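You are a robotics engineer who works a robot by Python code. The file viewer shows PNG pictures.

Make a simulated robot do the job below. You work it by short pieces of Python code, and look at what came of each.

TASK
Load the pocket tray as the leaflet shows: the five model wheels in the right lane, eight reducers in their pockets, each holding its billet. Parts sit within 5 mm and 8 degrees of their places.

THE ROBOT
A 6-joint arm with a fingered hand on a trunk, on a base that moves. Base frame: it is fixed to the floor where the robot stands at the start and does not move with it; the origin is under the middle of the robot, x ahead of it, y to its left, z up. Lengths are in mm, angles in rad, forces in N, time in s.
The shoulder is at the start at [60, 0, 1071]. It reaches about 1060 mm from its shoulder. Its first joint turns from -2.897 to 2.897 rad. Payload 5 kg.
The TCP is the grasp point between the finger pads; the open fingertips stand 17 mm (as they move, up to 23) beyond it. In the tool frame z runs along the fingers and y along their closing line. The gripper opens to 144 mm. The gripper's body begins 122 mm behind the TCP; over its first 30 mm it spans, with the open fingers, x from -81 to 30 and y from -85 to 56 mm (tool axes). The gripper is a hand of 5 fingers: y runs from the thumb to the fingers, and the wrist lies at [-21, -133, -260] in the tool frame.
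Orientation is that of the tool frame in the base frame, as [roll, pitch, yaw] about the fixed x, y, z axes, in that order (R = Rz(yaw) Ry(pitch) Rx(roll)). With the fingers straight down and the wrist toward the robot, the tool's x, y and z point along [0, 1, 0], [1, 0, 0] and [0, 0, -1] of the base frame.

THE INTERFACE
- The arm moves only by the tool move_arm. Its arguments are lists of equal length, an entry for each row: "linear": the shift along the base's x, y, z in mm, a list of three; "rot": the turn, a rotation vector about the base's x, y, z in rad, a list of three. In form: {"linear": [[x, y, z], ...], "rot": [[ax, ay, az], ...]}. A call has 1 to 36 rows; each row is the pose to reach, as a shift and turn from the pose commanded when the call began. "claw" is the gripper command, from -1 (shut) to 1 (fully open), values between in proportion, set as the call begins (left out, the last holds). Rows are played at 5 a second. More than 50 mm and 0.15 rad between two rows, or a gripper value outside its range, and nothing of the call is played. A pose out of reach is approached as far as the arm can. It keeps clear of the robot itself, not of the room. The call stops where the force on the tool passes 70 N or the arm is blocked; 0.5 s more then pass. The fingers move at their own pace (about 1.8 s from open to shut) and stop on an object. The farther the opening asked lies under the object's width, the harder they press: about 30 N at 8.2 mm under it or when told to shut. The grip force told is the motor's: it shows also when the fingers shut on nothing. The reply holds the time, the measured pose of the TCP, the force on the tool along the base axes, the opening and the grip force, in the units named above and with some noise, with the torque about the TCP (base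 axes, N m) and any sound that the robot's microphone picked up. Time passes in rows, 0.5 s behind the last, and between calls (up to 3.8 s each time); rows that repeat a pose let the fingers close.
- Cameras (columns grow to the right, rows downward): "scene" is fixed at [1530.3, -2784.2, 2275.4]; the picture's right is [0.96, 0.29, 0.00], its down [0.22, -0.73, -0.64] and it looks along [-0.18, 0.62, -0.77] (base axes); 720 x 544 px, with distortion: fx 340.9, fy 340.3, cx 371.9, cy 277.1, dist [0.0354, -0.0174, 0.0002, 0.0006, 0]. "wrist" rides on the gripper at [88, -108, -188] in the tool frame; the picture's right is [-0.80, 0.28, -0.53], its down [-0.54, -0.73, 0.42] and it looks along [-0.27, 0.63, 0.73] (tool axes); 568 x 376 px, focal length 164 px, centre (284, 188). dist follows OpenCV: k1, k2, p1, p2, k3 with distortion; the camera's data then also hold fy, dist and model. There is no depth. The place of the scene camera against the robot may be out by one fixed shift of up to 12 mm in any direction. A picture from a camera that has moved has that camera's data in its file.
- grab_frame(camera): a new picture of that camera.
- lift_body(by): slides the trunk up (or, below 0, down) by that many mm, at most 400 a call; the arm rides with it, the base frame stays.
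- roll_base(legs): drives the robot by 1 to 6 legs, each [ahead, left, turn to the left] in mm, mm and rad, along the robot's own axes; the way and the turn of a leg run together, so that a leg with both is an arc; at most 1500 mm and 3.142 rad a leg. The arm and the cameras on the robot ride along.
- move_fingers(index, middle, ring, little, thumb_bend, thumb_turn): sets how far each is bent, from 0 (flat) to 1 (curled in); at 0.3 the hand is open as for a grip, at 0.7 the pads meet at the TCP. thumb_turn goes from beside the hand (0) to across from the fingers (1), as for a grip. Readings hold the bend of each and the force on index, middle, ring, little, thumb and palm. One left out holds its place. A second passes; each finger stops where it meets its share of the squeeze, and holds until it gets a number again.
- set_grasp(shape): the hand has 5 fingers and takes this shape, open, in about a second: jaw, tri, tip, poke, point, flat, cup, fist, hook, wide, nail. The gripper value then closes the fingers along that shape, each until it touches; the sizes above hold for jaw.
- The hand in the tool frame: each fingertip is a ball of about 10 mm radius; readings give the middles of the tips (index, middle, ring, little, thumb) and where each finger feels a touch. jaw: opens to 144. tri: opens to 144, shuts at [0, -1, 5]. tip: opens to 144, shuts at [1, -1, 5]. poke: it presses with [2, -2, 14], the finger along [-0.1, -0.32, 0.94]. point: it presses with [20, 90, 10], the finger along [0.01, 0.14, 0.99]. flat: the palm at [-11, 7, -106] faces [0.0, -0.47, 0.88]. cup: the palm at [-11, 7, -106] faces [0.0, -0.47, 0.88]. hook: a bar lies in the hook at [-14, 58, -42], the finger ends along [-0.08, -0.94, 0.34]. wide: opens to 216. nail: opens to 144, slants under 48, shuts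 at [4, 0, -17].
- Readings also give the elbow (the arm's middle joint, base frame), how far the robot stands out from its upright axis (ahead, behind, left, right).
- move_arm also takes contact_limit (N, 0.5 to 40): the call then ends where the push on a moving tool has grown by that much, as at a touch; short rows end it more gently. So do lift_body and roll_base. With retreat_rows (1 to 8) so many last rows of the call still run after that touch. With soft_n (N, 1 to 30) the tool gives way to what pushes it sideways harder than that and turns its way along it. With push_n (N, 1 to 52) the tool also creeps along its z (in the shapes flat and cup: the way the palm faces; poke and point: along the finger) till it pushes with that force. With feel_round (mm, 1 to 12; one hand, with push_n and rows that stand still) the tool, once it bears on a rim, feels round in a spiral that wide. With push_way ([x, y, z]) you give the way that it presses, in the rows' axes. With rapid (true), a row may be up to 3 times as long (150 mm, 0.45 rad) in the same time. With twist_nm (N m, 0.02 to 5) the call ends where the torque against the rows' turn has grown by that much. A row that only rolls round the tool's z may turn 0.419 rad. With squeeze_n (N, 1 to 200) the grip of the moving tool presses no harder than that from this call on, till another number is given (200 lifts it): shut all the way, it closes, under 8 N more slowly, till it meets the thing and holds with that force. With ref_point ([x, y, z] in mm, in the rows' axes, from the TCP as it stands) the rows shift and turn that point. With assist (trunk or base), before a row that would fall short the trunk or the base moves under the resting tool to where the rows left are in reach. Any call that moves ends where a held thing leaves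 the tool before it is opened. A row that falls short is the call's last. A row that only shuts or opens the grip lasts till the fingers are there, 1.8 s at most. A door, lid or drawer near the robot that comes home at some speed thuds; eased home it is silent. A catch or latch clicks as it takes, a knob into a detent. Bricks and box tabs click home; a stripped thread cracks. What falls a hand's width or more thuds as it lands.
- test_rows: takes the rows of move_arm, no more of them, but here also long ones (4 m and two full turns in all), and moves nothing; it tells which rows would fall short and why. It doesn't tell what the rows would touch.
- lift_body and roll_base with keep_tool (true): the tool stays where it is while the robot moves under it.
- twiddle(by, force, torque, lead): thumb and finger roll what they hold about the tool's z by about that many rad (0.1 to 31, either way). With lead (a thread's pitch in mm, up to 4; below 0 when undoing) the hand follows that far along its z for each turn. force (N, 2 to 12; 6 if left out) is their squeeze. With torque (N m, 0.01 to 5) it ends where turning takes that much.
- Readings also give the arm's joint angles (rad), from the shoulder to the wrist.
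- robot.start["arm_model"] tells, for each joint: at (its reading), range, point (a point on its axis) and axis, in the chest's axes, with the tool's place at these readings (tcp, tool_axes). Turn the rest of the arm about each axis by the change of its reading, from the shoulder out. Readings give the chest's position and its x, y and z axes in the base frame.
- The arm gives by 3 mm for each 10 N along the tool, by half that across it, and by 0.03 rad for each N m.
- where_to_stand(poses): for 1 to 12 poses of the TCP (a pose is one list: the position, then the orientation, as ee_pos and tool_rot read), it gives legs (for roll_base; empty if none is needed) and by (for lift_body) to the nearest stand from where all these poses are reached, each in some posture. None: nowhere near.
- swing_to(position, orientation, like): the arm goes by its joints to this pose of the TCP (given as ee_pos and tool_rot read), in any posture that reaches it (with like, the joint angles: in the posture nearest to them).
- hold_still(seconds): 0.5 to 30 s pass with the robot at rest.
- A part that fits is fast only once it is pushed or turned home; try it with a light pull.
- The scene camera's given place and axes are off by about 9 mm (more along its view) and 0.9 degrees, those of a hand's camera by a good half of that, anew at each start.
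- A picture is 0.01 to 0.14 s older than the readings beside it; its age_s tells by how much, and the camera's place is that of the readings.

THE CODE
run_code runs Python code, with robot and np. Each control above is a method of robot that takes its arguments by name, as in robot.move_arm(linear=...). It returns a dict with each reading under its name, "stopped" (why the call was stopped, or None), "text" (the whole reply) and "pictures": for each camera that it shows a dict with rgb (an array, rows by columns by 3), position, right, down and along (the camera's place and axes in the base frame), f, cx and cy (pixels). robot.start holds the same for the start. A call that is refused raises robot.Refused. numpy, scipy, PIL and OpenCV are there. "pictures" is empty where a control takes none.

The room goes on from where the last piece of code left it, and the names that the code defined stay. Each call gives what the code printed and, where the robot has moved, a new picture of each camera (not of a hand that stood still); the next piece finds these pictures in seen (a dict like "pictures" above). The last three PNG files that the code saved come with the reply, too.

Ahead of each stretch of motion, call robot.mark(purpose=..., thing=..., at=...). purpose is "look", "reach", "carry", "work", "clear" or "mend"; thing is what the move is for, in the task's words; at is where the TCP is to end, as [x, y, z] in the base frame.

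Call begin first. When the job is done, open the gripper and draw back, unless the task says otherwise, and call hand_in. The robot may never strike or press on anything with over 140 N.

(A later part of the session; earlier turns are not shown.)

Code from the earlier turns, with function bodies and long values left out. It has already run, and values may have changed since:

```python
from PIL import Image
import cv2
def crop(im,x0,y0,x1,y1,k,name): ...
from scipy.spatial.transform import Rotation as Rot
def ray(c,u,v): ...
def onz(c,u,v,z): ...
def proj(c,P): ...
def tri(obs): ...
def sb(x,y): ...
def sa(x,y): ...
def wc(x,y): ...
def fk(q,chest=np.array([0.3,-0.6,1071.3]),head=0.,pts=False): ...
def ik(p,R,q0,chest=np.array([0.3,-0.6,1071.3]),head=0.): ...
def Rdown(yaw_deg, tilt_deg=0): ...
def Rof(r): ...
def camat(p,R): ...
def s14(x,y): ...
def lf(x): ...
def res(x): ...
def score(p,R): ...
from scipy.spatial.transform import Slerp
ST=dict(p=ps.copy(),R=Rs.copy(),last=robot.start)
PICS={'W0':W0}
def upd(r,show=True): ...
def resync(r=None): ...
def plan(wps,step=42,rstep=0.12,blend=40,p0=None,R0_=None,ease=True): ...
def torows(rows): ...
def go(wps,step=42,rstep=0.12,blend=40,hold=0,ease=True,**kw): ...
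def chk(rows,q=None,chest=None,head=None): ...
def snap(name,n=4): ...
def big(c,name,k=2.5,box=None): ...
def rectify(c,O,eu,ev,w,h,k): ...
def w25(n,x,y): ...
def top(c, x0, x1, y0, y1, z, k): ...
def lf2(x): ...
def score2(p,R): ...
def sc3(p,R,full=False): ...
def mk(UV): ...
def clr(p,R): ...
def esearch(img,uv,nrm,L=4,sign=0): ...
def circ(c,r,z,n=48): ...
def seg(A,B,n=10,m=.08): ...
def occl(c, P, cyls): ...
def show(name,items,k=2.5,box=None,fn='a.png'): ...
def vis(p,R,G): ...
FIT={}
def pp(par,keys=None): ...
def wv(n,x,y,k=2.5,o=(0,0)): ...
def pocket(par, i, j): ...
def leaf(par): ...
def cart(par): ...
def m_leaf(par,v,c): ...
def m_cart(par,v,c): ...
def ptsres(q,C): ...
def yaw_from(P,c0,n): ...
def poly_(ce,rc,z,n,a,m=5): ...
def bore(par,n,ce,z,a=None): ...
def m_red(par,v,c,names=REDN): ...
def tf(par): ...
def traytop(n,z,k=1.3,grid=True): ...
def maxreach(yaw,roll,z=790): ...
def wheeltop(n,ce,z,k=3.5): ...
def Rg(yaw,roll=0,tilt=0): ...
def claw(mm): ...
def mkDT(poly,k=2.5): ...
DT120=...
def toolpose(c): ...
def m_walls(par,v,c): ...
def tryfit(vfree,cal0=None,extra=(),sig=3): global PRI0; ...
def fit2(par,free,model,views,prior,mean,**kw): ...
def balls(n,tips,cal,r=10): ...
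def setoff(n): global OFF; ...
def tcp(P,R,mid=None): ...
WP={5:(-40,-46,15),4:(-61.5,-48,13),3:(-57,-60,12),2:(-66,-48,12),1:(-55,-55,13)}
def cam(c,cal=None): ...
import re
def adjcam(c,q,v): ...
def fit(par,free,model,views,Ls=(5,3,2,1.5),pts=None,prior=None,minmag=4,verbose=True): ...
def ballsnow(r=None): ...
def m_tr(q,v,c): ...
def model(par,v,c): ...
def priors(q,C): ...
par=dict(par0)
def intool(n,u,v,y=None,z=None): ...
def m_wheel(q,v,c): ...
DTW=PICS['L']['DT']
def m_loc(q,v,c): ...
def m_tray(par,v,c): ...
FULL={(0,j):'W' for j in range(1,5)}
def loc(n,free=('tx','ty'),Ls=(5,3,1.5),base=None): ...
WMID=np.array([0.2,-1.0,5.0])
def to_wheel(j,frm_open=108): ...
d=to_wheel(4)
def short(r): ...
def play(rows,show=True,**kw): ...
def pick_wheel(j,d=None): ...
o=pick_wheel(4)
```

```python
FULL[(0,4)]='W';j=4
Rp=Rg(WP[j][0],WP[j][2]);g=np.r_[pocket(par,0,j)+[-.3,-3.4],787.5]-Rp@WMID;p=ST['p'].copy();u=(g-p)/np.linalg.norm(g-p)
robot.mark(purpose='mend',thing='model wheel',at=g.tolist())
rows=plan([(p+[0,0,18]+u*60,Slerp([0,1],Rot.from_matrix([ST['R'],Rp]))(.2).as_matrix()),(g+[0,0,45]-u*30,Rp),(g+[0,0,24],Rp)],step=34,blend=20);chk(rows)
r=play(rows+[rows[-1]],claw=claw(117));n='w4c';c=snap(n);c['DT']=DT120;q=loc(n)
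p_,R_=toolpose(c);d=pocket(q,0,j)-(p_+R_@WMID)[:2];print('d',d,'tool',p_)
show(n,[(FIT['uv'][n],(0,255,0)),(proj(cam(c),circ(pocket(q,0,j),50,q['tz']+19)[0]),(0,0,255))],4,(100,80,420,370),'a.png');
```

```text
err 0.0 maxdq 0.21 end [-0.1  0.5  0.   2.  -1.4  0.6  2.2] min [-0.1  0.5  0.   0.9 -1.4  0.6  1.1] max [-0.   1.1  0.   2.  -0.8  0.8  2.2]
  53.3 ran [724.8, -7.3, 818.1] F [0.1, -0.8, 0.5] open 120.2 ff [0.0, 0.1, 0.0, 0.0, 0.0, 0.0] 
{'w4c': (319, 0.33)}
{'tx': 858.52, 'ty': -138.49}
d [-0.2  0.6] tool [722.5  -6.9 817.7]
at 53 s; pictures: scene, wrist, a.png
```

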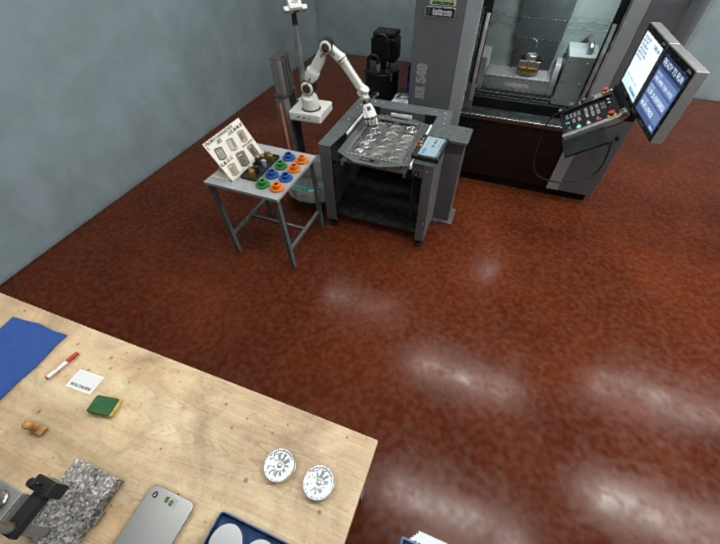

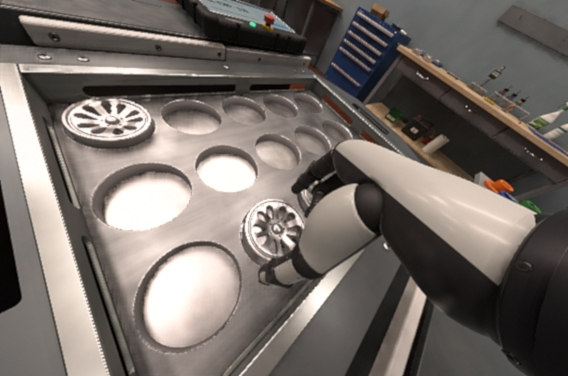

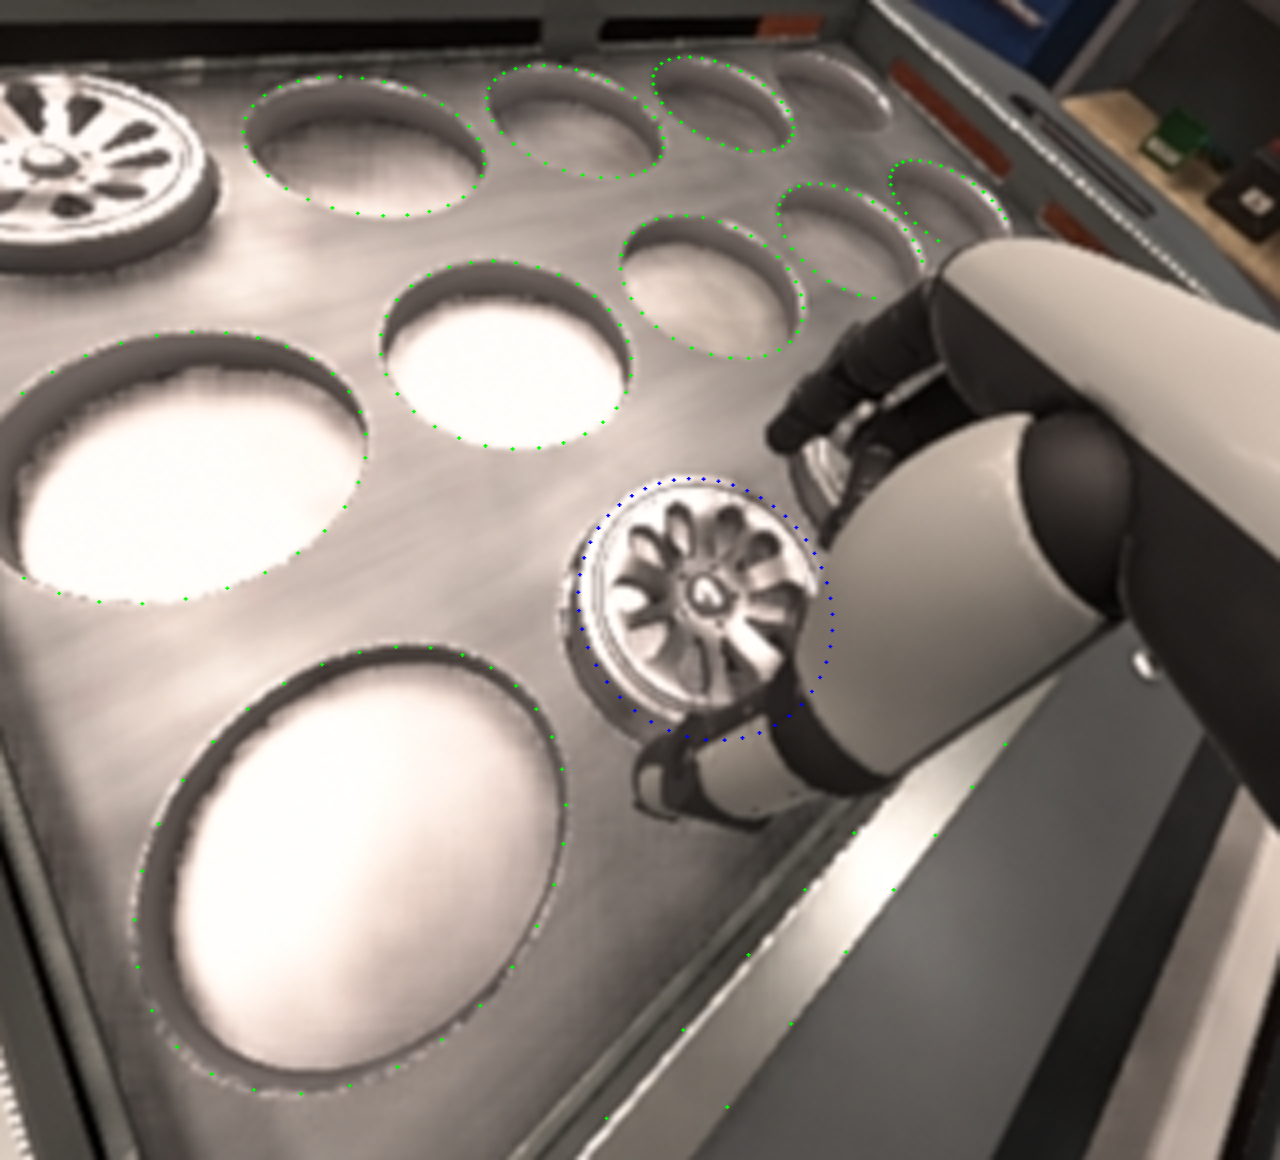

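```python
def close(n=4,sq=22,fmin=14,**kw):
    r=play([(ST['p'].copy(),ST['R'].copy())]*n,claw=-1,squeeze_n=sq,**kw)
    if min(r['finger forces'][0]+r['finger forces'][1],r['finger forces'][4])<fmin and r['opening']>10:
        r=play([(ST['p'].copy(),ST['R'].copy())]*3)
    return r
def pick_wheel(j,d=None,zg=792.5):
    R=ST['R'].copy()
    if d is not None:
        p=ST['p']+np.r_[d,0];dz=zg-ST['last']['ee_pos'][2]
        r=play(plan([(p+[0,0,-6],R),(p+[0,0,dz],R)],step=4.8,ease=False,blend=2),contact_limit=3)
        if r['ee_pos'][2]>793.8: print('unexpected height');return None
    r=close(3)
    if not 90<r['opening']<99 or min(r['finger forces'][0],r['finger forces'][4])<15: print('unexpected grip');return None
    zp=r['ee_pos'][2];pick=ST['p'].copy();Rp=ST['R'].copy();Rq=Rg(WP[j][1],WP[j][2]);O_,ex,ey=tf(par)
    hov=pick+Rp@WMID+ex*2*par['px']+[0,0,29]-Rq@WMID
    rows=plan([(pick+[0,0,22],Rp)],step=9,ease=False)
    rows+=plan([(pick+[0,0,42]+ex*25,Rp),(hov+[0,0,13]-ex*25,Rq),(hov,Rq)],step=32,blend=20,p0=rows[-1][0],R0_=Rp);chk(rows)
    robot.mark(purpose='carry',thing='model wheel',at=(hov-[0,0,28]).tolist())
    r=play(rows+[rows[-1]]*2);del FULL[(0,j)]
    n='h%d'%j;c=snap(n);c['DT']=PICS['L']['DTs'];q=loc(n)
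    p_,R_=toolpose(c);ft=np.array(r['fingertips']);W=p_+R_@np.array([0,(ft[0,1]+ft[4,1])/2+.3,3.])
    c['DT']=DTW;qw=fit(dict(wx=W[0],wy=W[1],wz_=W[2],wr_=50.),['wx','wy','wz_'],m_wheel,[n],Ls=(3,1.5));pp(qw)
    Wv=np.array([qw['wx'],qw['wy'],qw['wz_']]);print('pinch',W,'lip in tool',R_.T@(Wv-p_),'pocket',pocket(q,2,j))
    show(n,[(FIT['uv'][n],(0,255,0)),(proj(cam(c),circ(pocket(q,2,j),q['pr'],q['tz'])[0]),(0,0,255))]+[(proj(cam(c),circ(pocket(q,1,k),q['pr'],q['tz'])[0]),(255,0,0)) for k in range(1,6)],4,(130,100,450,376),'a.png')
    return zp,pocket(q,2,j)-W[:2],pocket(q,2,j)-Wv[:2]
PICS['h4empty']=PICS['h4']
robot.mark(purpose='reach',thing='model wheel',at=(ST['p']-[0,0,25]).tolist())
o=pick_wheel(4,d);print(o)
```

```text
54.8 ran [726.4, -6.3, 790.7] F [-0.6, -0.7, -0.2] open 120.2 ff [0.0, 0.1, 0.0, 0.0, 0.0, 0.1] 
  56.5 ran [726.4, -8.0, 792.8] F [0.2, -0.4, 2.2] open 97.4 ff [9.5, 0.0, 0.0, 0.1, 10.7, 0.1] [[-0.7, 51.3, 8.1], None, None, None, [-1.6, -55.2, 6.8]]
  57.6 ran [726.1, -8.1, 792.9] F [-0.8, 1.0, 2.0] open 96.5 ff [21.2, 0.1, 0.0, 0.0, 23.0, 0.0] [[0.6, 50.7, 7.8], None, None, None, [-1.0, -52.9, 5.9]]
err 0.0 maxdq 0.20 end [ 0.   1.2  0.   0.7 -0.8  0.8  1. ] min [-0.1  0.5  0.   0.7 -1.5  0.6  1. ] max [ 0.   1.2  0.   2.  -0.8  0.8  2.3]
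  59.6 STOP [803.5, -11.4, 840.9] F [0.1, 0.4, 0.0] open 30.9 ff [0.0, 0.0, 0.1, 0.0, 0.0, 0.0] 
  !! ['stopped in row 8: the held thing left the tool; the commanded pose is now the measured one']
  !! stopped in row 8: the held thing left the tool; the commanded pose is now the measured one
{'h4': (278, 0.41)}
{'tx': 861.6, 'ty': -139.17}
{'h4': (14, 0.92)}
{'wx': 808.72, 'wy': -17.16, 'wz_': 829.65, 'wr_': 50.0}
pinch [802.8 -10.9 837.6] lip in tool [-0.   7.9 11. ] pocket [1015.5  -27.1]
(792.9, array([212.7, -16.3]), array([206.8, -10. ]))
at 61 s; pictures: scene, wrist, a.png
```

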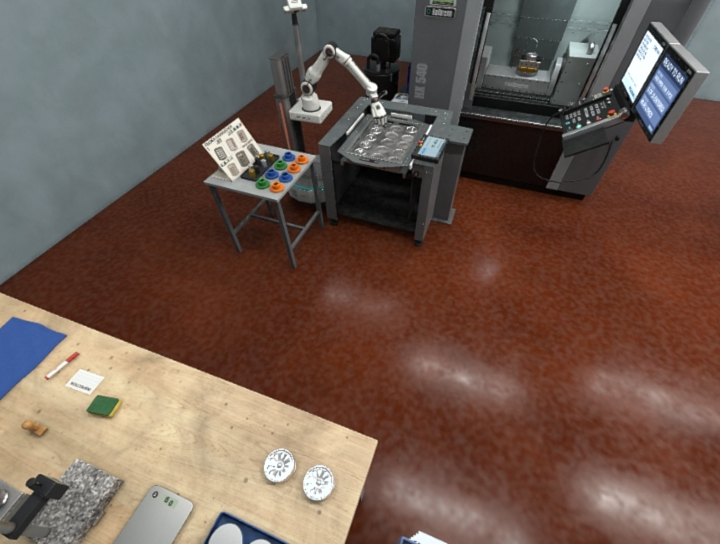

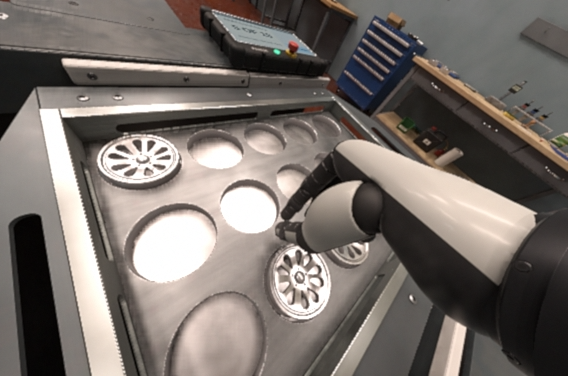

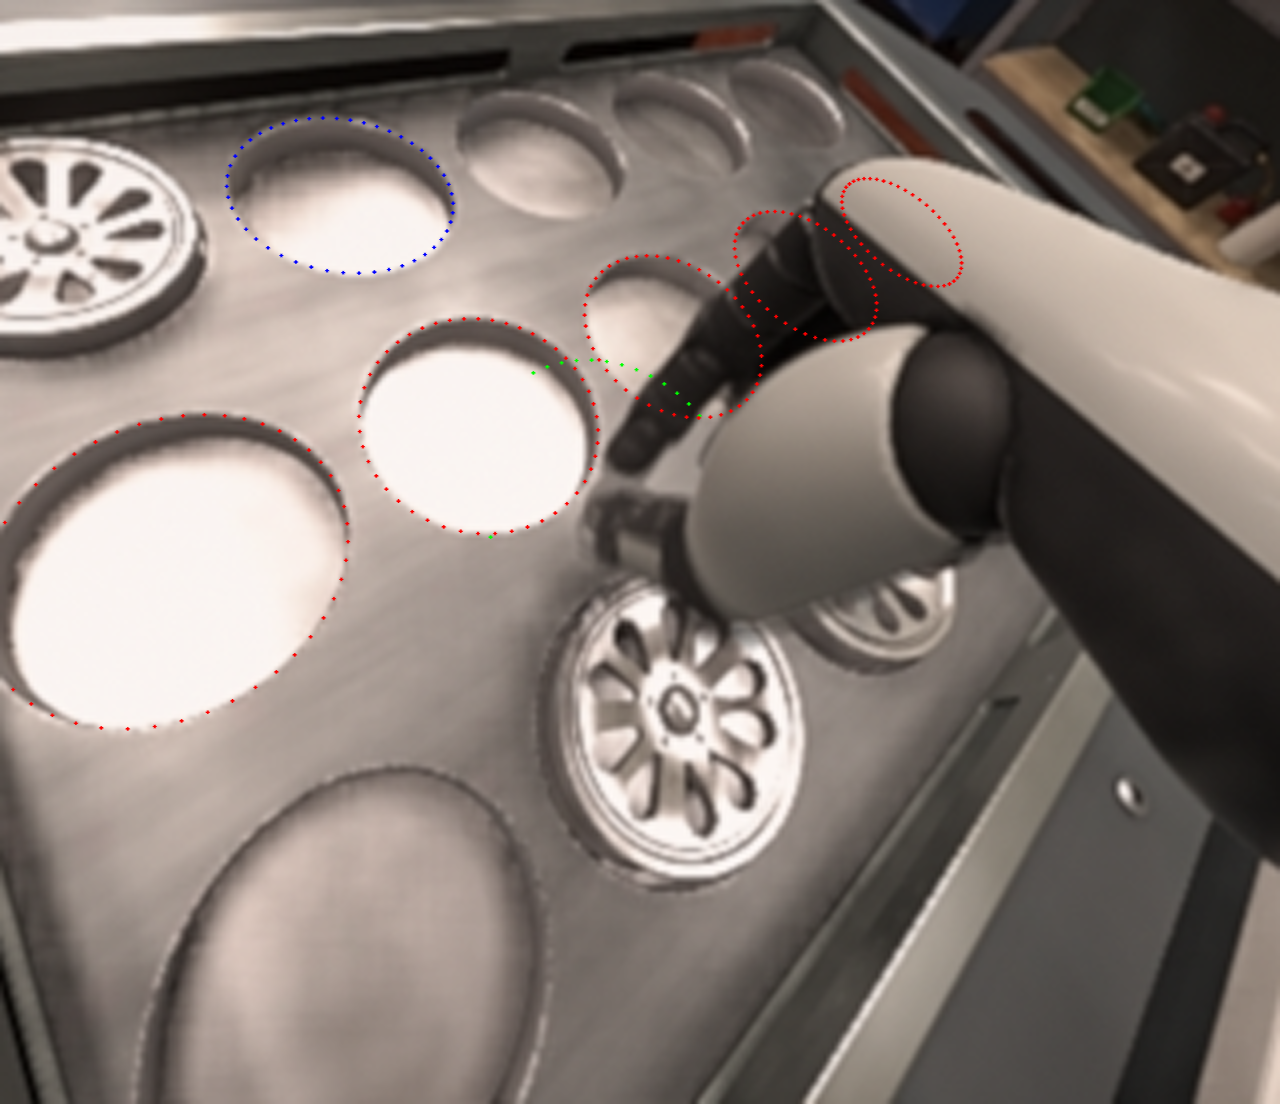

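```python
FULL[(0,4)]='W'
DT0=mkDT([(680,570),(700,530),(745,460),(830,368),(860,345),(920,345),(1340,530),(1420,515),(1420,940),(1230,900),(1050,735),(940,600),(800,642),(750,635),(690,605)])
PICS['h4']['DT']=DT0;PICS['h4empty']['DT']=DT0
print(ST['last']['text'])
ims=[]
for n,box in(('w4',(55,85,165,160)),('w4b',(40,70,160,145)),('h4',(90,125,200,200))):
    ims.append(cv2.resize(PICS[n]['rgb'][box[1]:box[3],box[0]:box[0]+110],None,fx=8,fy=8,interpolation=cv2.INTER_CUBIC))
ims.append(cv2.resize(PICS['h4']['rgb'][245:320,245:355],None,fx=8,fy=8,interpolation=cv2.INTER_CUBIC))
Image.fromarray(np.vstack([np.hstack(ims[:2]),np.hstack(ims[2:])])).save('a.png')
```

```text
clock: 59.6
ee_pos: [803.5, -11.4, 840.9]
tool_rot: [-3.132, -0.222, 0.55]
wrist_force: [0.1, 0.4, 0.0]
ft_torque: [0.01, -0.01, 0.01]
opening: 30.9
grip_force: 22.1
shape: tip
bend: [0.72, 1.0, 1.0, 1.0, 0.64, 1.0]
finger forces: [0.0, 0.0, 0.1, 0.0, 0.0, 0.0]
fingertips: [[2.6, 8.2, 0.2], [-11.5, -3.2, -83.6], [-34.9, -5.7, -92.8], [-51.9, -8.0, -101.4], [1.6, -10.1, -1.3]]
joint angles: [-0.073, 0.564, 0.0, 1.777, -1.201, 0.632, 1.854]
elbow: [343.1, 36.2, 1351.9]
joints allow a turn about the tool's z of: [2.618, -0.524]
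trunk travel left (down, up): [-480.0, 110.0]
robot x, y, heading: [65.1, 15.2, -0.001]
stands out: [775.0, 319.0, 319.0, 319.0]
chest position: [66.0, 20.1, 1070.7]
chest axes: [[1.0, -0.0002, -0.0013], [0.0002, 1.0, -0.0004], [0.0013, 0.0004, 1.0]]
stopped in row 8: the held thing left the tool; the commanded pose is now the measured one
at 61 s; pictures: a.png
```

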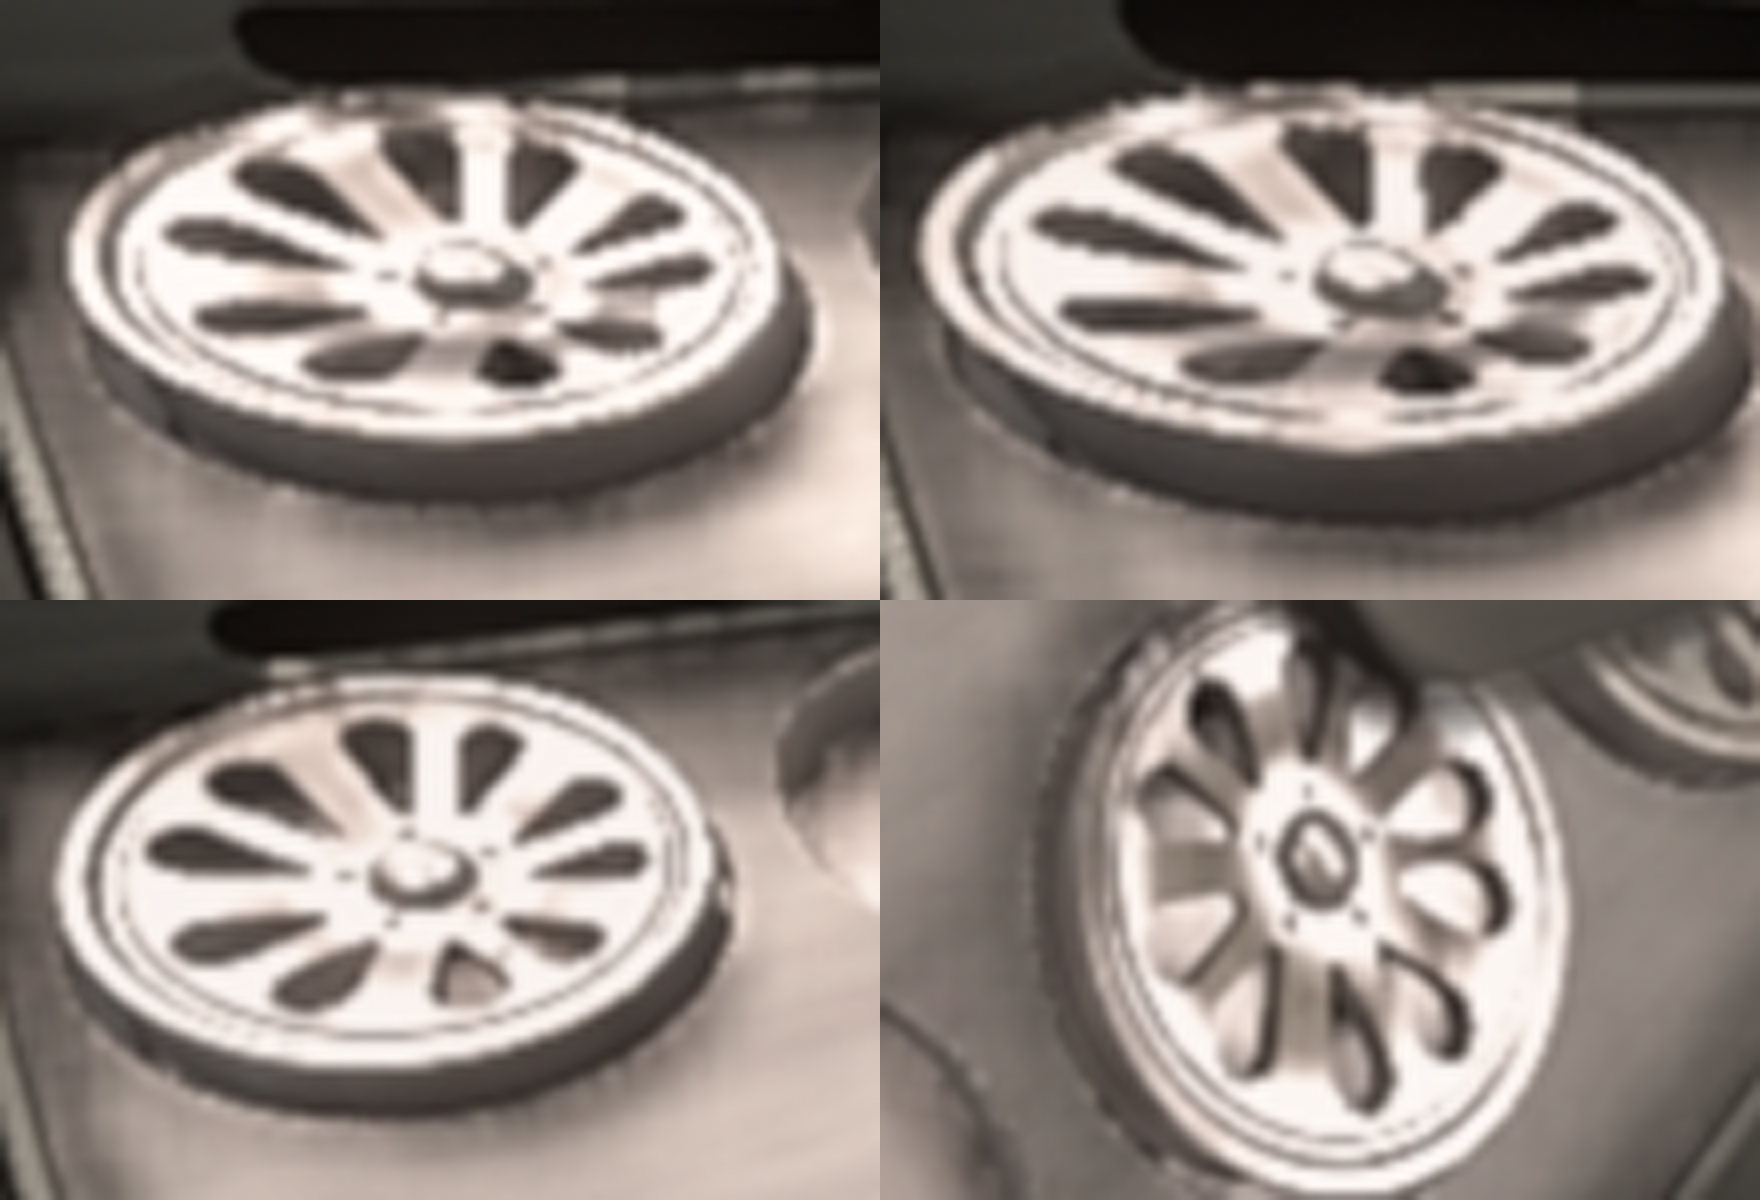

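```python
V2=['w4','w4b','w4c','h4','h4empty']
def m_w2(q,v,c):
    o=m_tray(q,v,c);P,T=circ((q['wx'],q['wy']),q['wr_'],q['tz']+q['wh'],48);o.append((P,T,True,1.));return o
q=dict(par);q.update(wx=pocket(par,2,5)[0],wy=pocket(par,2,5)[1],wr_=51.,wh=15.);fr=['wx','wy','wr_','wh'];pr={}
for v in V2:
    for a in 'xyzabc': q[v+'_'+a]=0.;fr.append(v+'_'+a);pr[v+'_'+a]=5 if a in'xyz' else 2
q=fit(q,fr,m_w2,V2,Ls=(4,2,1.5),prior=pr);pp(q,fr);print(pocket(par,2,5),par['tz']);pp(FIT['sd'],fr[:4])
show('w4b',[(FIT['uv']['w4b'],(0,255,0)),(FIT['D']['w4b'][1],(255,0,0))],6,(30,60,300,240),'a.png');
```

```text
{'w4': (321, 0.28), 'w4b': (297, 0.31), 'w4c': (320, 0.3), 'h4': (279, 0.23), 'h4empty': (139, 0.26)}
{'wx': 1022.12, 'wy': 99.01, 'wr_': 50.14, 'wh': 14.66, 'w4_x': 2.07, 'w4_y': 1.82, 'w4_z': 0.21, 'w4_a': 3.1, 'w4_b': 3.71, 'w4_c': 4.8, 'w4b_x': 1.27, 'w4b_y': 2.65, 'w4b_z': 1.98, 'w4b_a': 0.94, 'w4b_b': 7.74, 'w4b_c': 0.49, 'w4c_x': 3.12, 'w4c_y': 3.03, 'w4c_z': 1.07, 'w4c_a': 1.32, 'w4c_b': 3.03, 'w4c_c': 0.33, 'h4_x': 1.5, 'h4_y': 2.91, 'h4_z': 1.14, 'h4_a': 3.15, 'h4_b': 7.23, 'h4_c': 1.78, 'h4empty_x': -1.6, 'h4empty_y': -0.22, 'h4empty_z': -0.45, 'h4empty_a': 1.3, 'h4empty_b': -1.29, 'h4empty_c': -3.75}
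[1024.3   99.4] 771.8772302361269
{'wx': 0.23, 'wy': 0.08, 'wr_': 0.07, 'wh': 0.22}
at 61 s; pictures: a.png
```

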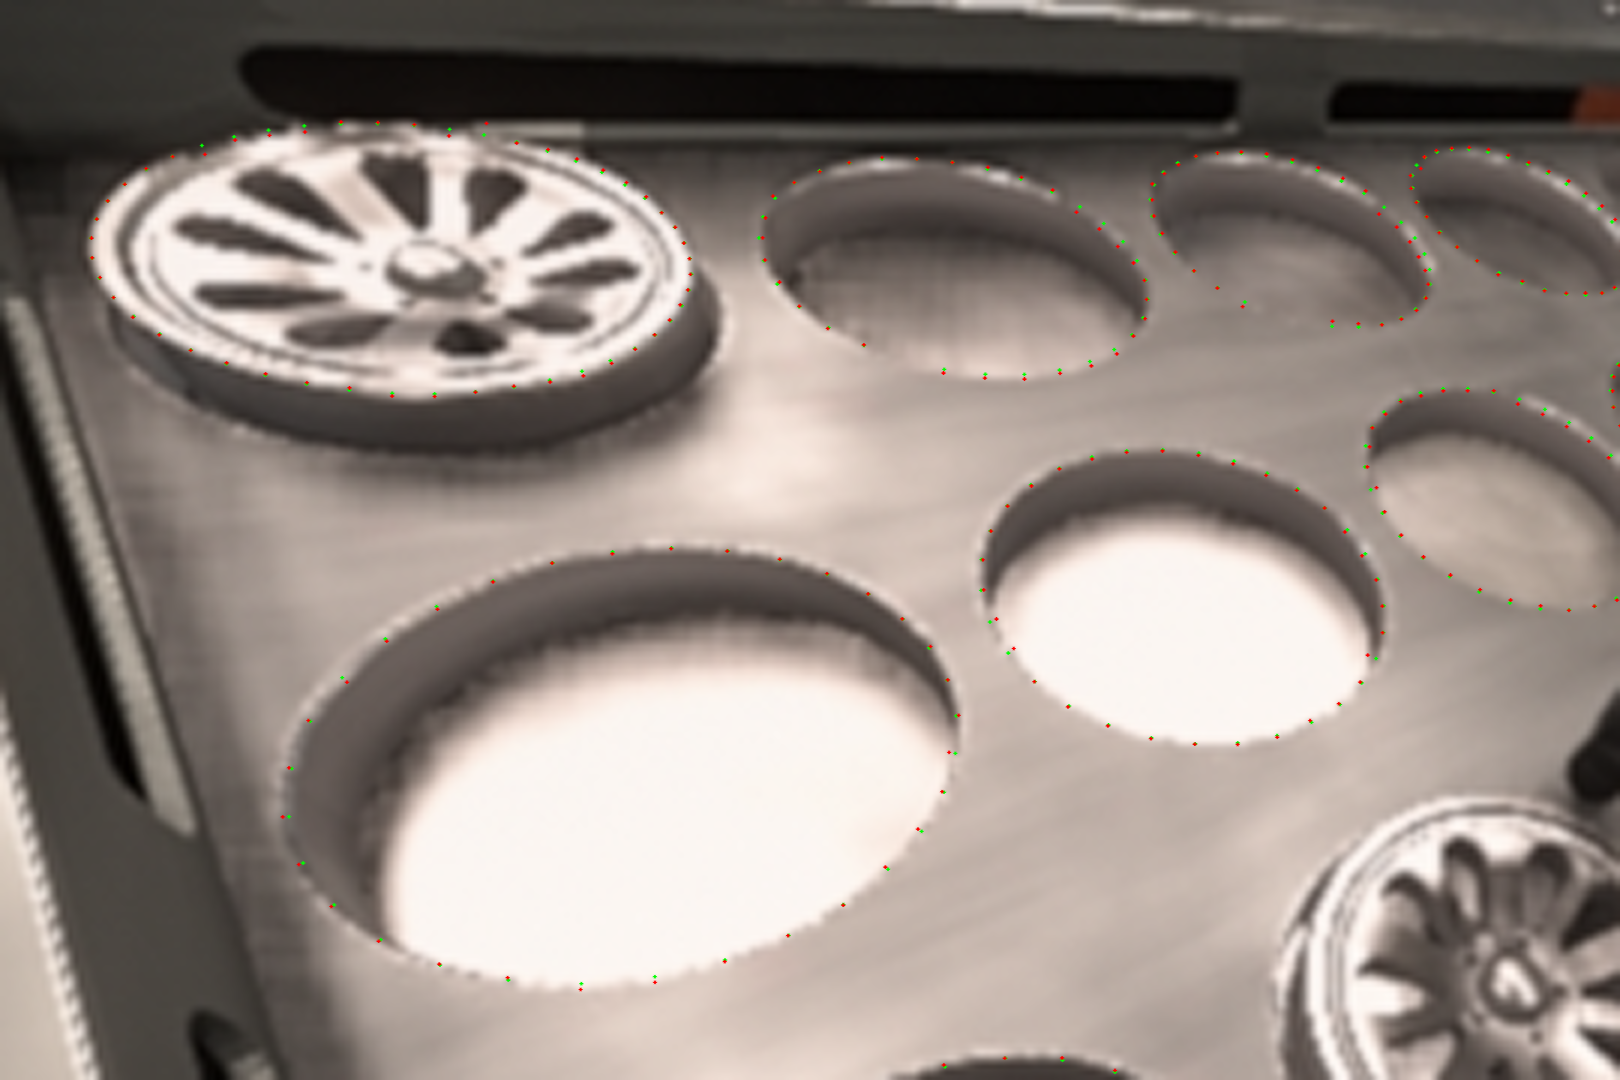

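```python
WP={4:(-61.5,-48,7),3:(-50,-53,7),2:(-66,-48,7),1:(-53,-53,8)}
for base,js in(((65,20),(4,3)),((48,-190),(2,1))):
  for j in js:
        o=[]
        for i,yaw,z in((0,WP[j][0],790),(0,WP[j][0],840),(2,WP[j][1],790),(2,WP[j][1],840)):
            R=Rg(yaw,WP[j][2]);q,e=ik(np.r_[pocket(par,i,j),z]+R@[0,7,0],R,[0,1,0,.8,-.6,.9,.7],np.r_[base,1071]);o.append((round(q[3],2),round(q[4],2),round(q[5],2),round(e)))
        print(j,[tuple(map(float,x)) for x in o])
WMID=np.array([0.2,-7.0,5.0]);j=4
Rp=Rg(WP[j][0],WP[j][2],0.5);g=np.r_[pocket(par,0,j)+[-.3,-3.4],787.]-Rp@WMID;p=ST['p'].copy()
robot.mark(purpose='mend',thing='model wheel',at=g.tolist())
rows=plan([(g+[0,0,44],Rp),(g+[0,0,24],Rp)],step=16,blend=15);chk(rows)
DT130=mkDT([(635,725),(640,680),(675,645),(745,600),(762,535),(775,480),(725,475),(735,430),(830,368),(860,345),(920,345),(1340,530),(1420,515),(1420,940),(1230,900),(1050,735),(940,600),(800,698),(720,728),(660,735)])
r=play(rows+[rows[-1]],claw=claw(126));n='w4d';c=snap(n);c['DT']=DT130;q=loc(n);print(r['fingertips'])
p_,R_=toolpose(c);d=pocket(q,0,j)-(p_+R_@WMID)[:2];print('d',d,'tool',p_,ST['p'])
qw=fit(dict(wx=pocket(q,0,j)[0],wy=pocket(q,0,j)[1],wz_=q['tz']+14.7,wr_=50.1),['wx','wy'],m_wheel,[n],Ls=(3,1.5));pp(qw);print(pocket(q,0,j))
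show(n,[(FIT['uv'][n],(0,255,0)),(proj(cam(c),circ(pocket(q,0,j),54,q['tz'])[0]),(0,0,255))],7,(210,150,360,310),'a.png');
```

```text
4 [(1.94, -1.34, 0.71, 0.0), (1.94, -1.24, 0.77, 0.0), (0.28, -0.8, 1.1, 0.0), (0.29, -0.81, 1.17, 0.0)]
3 [(2.01, -1.58, 0.37, 0.0), (2.01, -1.29, 0.4, 0.0), (0.21, -0.76, 1.1, 1.0), (0.21, -0.77, 1.17, 1.0)]
2 [(1.93, -1.33, 0.73, 0.0), (1.93, -1.23, 0.78, 0.0), (0.34, -0.78, 1.04, 0.0), (0.34, -0.77, 1.11, 0.0)]
1 [(1.99, -1.59, 0.35, 0.0), (1.99, -1.28, 0.38, 0.0), (0.21, -0.72, 1.06, 2.0), (0.21, -0.72, 1.13, 2.0)]
err 0.0 maxdq 0.04 end [-0.1  0.5  0.   1.9 -1.3  0.7  2. ] min [-0.1  0.5  0.   1.8 -1.3  0.7  1.9] max [-0.1  0.6  0.   1.9 -1.2  0.8  2. ]
  62.4 ran [728.7, -11.2, 812.6] F [0.7, -0.4, 0.5] open 129.0 ff [0.0, 0.1, 0.1, 0.0, 0.0, 0.0] 
{'w4d': (292, 0.41)}
{'tx': 859.26, 'ty': -138.37}
[[0.3, 73.0, 5.8], [-12.8, -5.2, -66.6], [-34.9, -10.2, -78.0], [-51.0, -12.4, -88.1], [0.6, -75.1, 3.3]]
d [ 0.7 -0.3] tool [725.6 -10.9 813.6] [728.  -11.7 816. ]
{'w4d': (30, 0.29)}
{'wx': 724.88, 'wy': -5.94, 'wz_': 786.58, 'wr_': 50.1}
[723.7  -4.7]
at 62 s; pictures: scene, wrist, a.png
```

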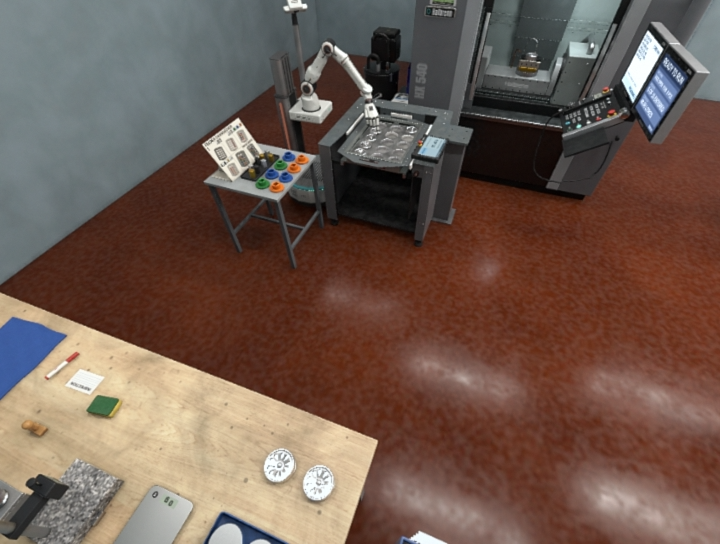

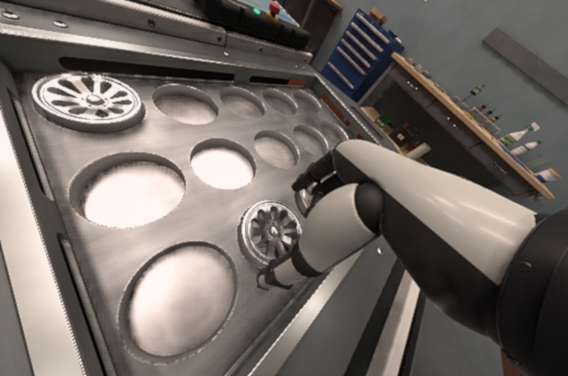

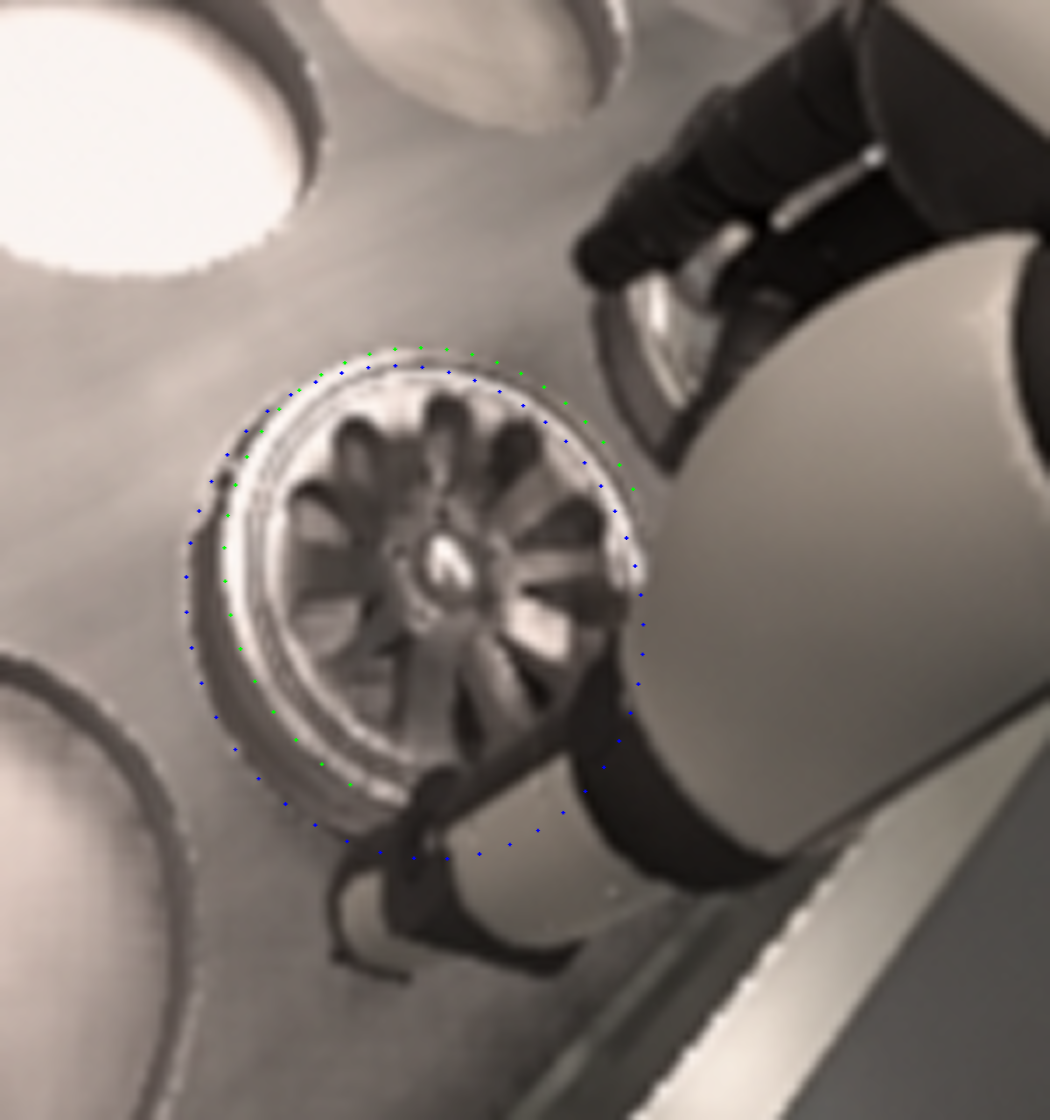

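```python
R=ST['R'].copy();p=ST['p']+[1.2,-0.9,0]
r=play(plan([(p+[0,0,-6],R),(p+[0,0,-27],R)],step=3.6,ease=False,blend=2),contact_limit=2.5);print(r['fingertips'])
p=ST['p']+[0,0,0.8];R=ST['R'].copy()
r=play([(p,R)]*6,claw=-1,squeeze_n=30);print(r['fingertips'],r['bend'])
if min(r['finger forces'][0],r['finger forces'][4])<22:
    r=play([(p,R)]*5);print(r['fingertips'],r['bend'])
c=snap('g4');big(c,'a.png',7,(210,150,360,310))
```

```text
64.8 STOP [729.4, -10.2, 792.2] F [-1.4, 2.3, 4.8] open 125.8 ff [1.7, 0.0, 0.0, 0.0, 5.7, 0.0] [[-4.9, 67.3, 15.3], None, None, None, [-4.9, -68.9, 10.7]]
[[-0.2, 62.9, 7.8], [-11.3, -6.1, -72.1], [-35.2, -9.6, -82.3], [-50.8, -11.6, -92.2], [-0.1, -68.0, 5.9]]
  66.4 ran [729.2, -10.2, 792.9] F [-3.3, 5.3, 4.0] open 117.0 ff [22.4, 0.1, 0.0, 0.0, 26.5, 0.1] [[-2.0, 49.5, 11.5], None, None, None, [-1.0, -56.8, 6.9]]
[[-0.1, 53.3, 8.2], [-12.3, -4.2, -82.4], [-35.8, -6.7, -93.2], [-51.7, -8.4, -99.3], [-0.9, -62.0, 5.7]] [0.44, 1.0, 1.0, 1.0, 0.39, 0.99]
at 66 s; pictures: scene, wrist, a.png
```

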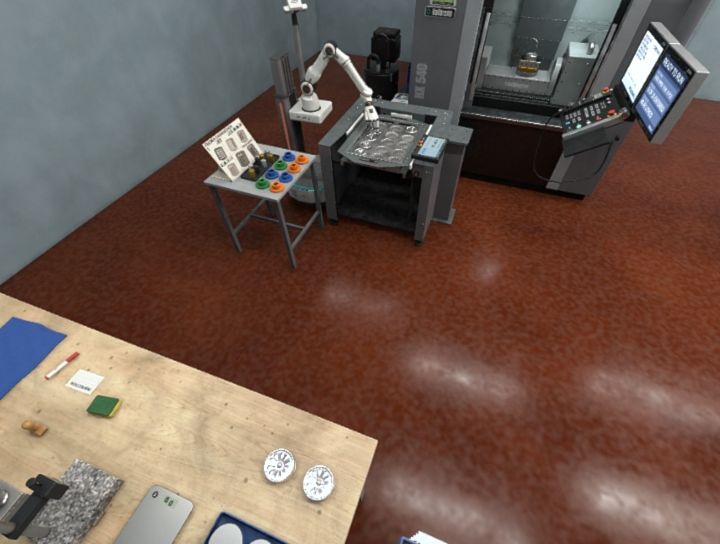

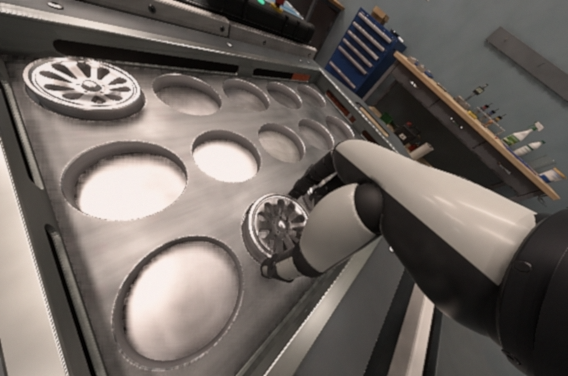

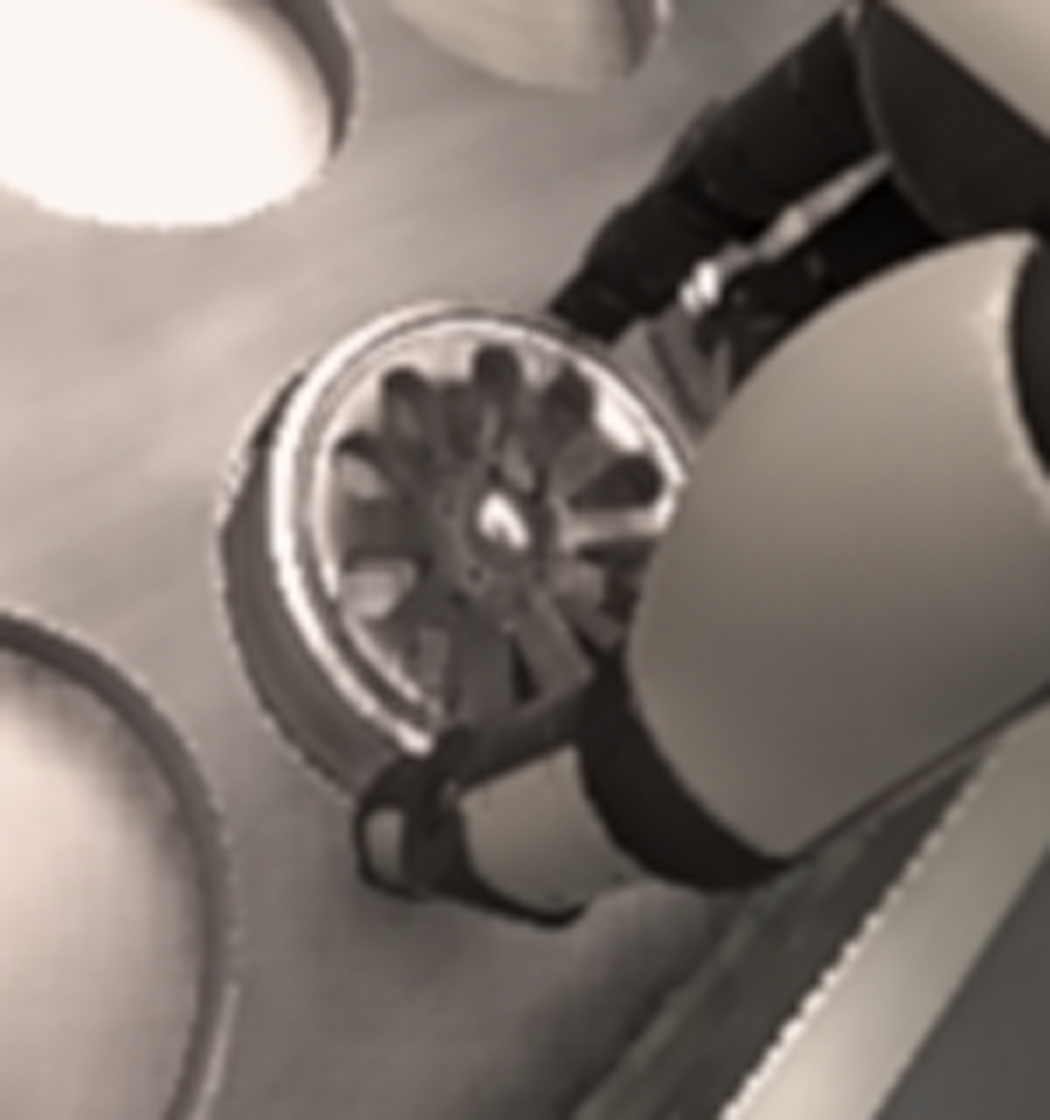

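```python
R=ST['R'].copy();p=ST['p']-0.9*R[:,1]
robot.mark(purpose='carry',thing='model wheel',at=np.r_[pocket(par,2,4),792].tolist())
r=play([(p+[0,0,z],R) for z in(.7,1.5,2.5,3.5,5,6.5,6.5,6.5)]);print(r['fingertips'],r['bend'],r['grip_force'])
c=snap('g4');big(c,'a.png',7,(210,150,360,310))
```

```text
68.1 ran [727.9, -10.5, 794.3] F [-0.2, 2.9, -7.7] open 115.7 ff [20.2, 0.0, 0.0, 0.0, 22.6, 0.0] [[-0.5, 47.5, 7.5], None, None, None, [0.5, -53.9, 6.1]]
[[-0.9, 53.8, 8.0], [-12.3, -4.2, -82.4], [-35.8, -6.7, -93.2], [-51.7, -8.4, -99.3], [-0.9, -61.0, 5.2]] [0.44, 1.0, 1.0, 1.0, 0.4, 0.99] 29.9
at 68 s; pictures: scene, wrist, a.png
```

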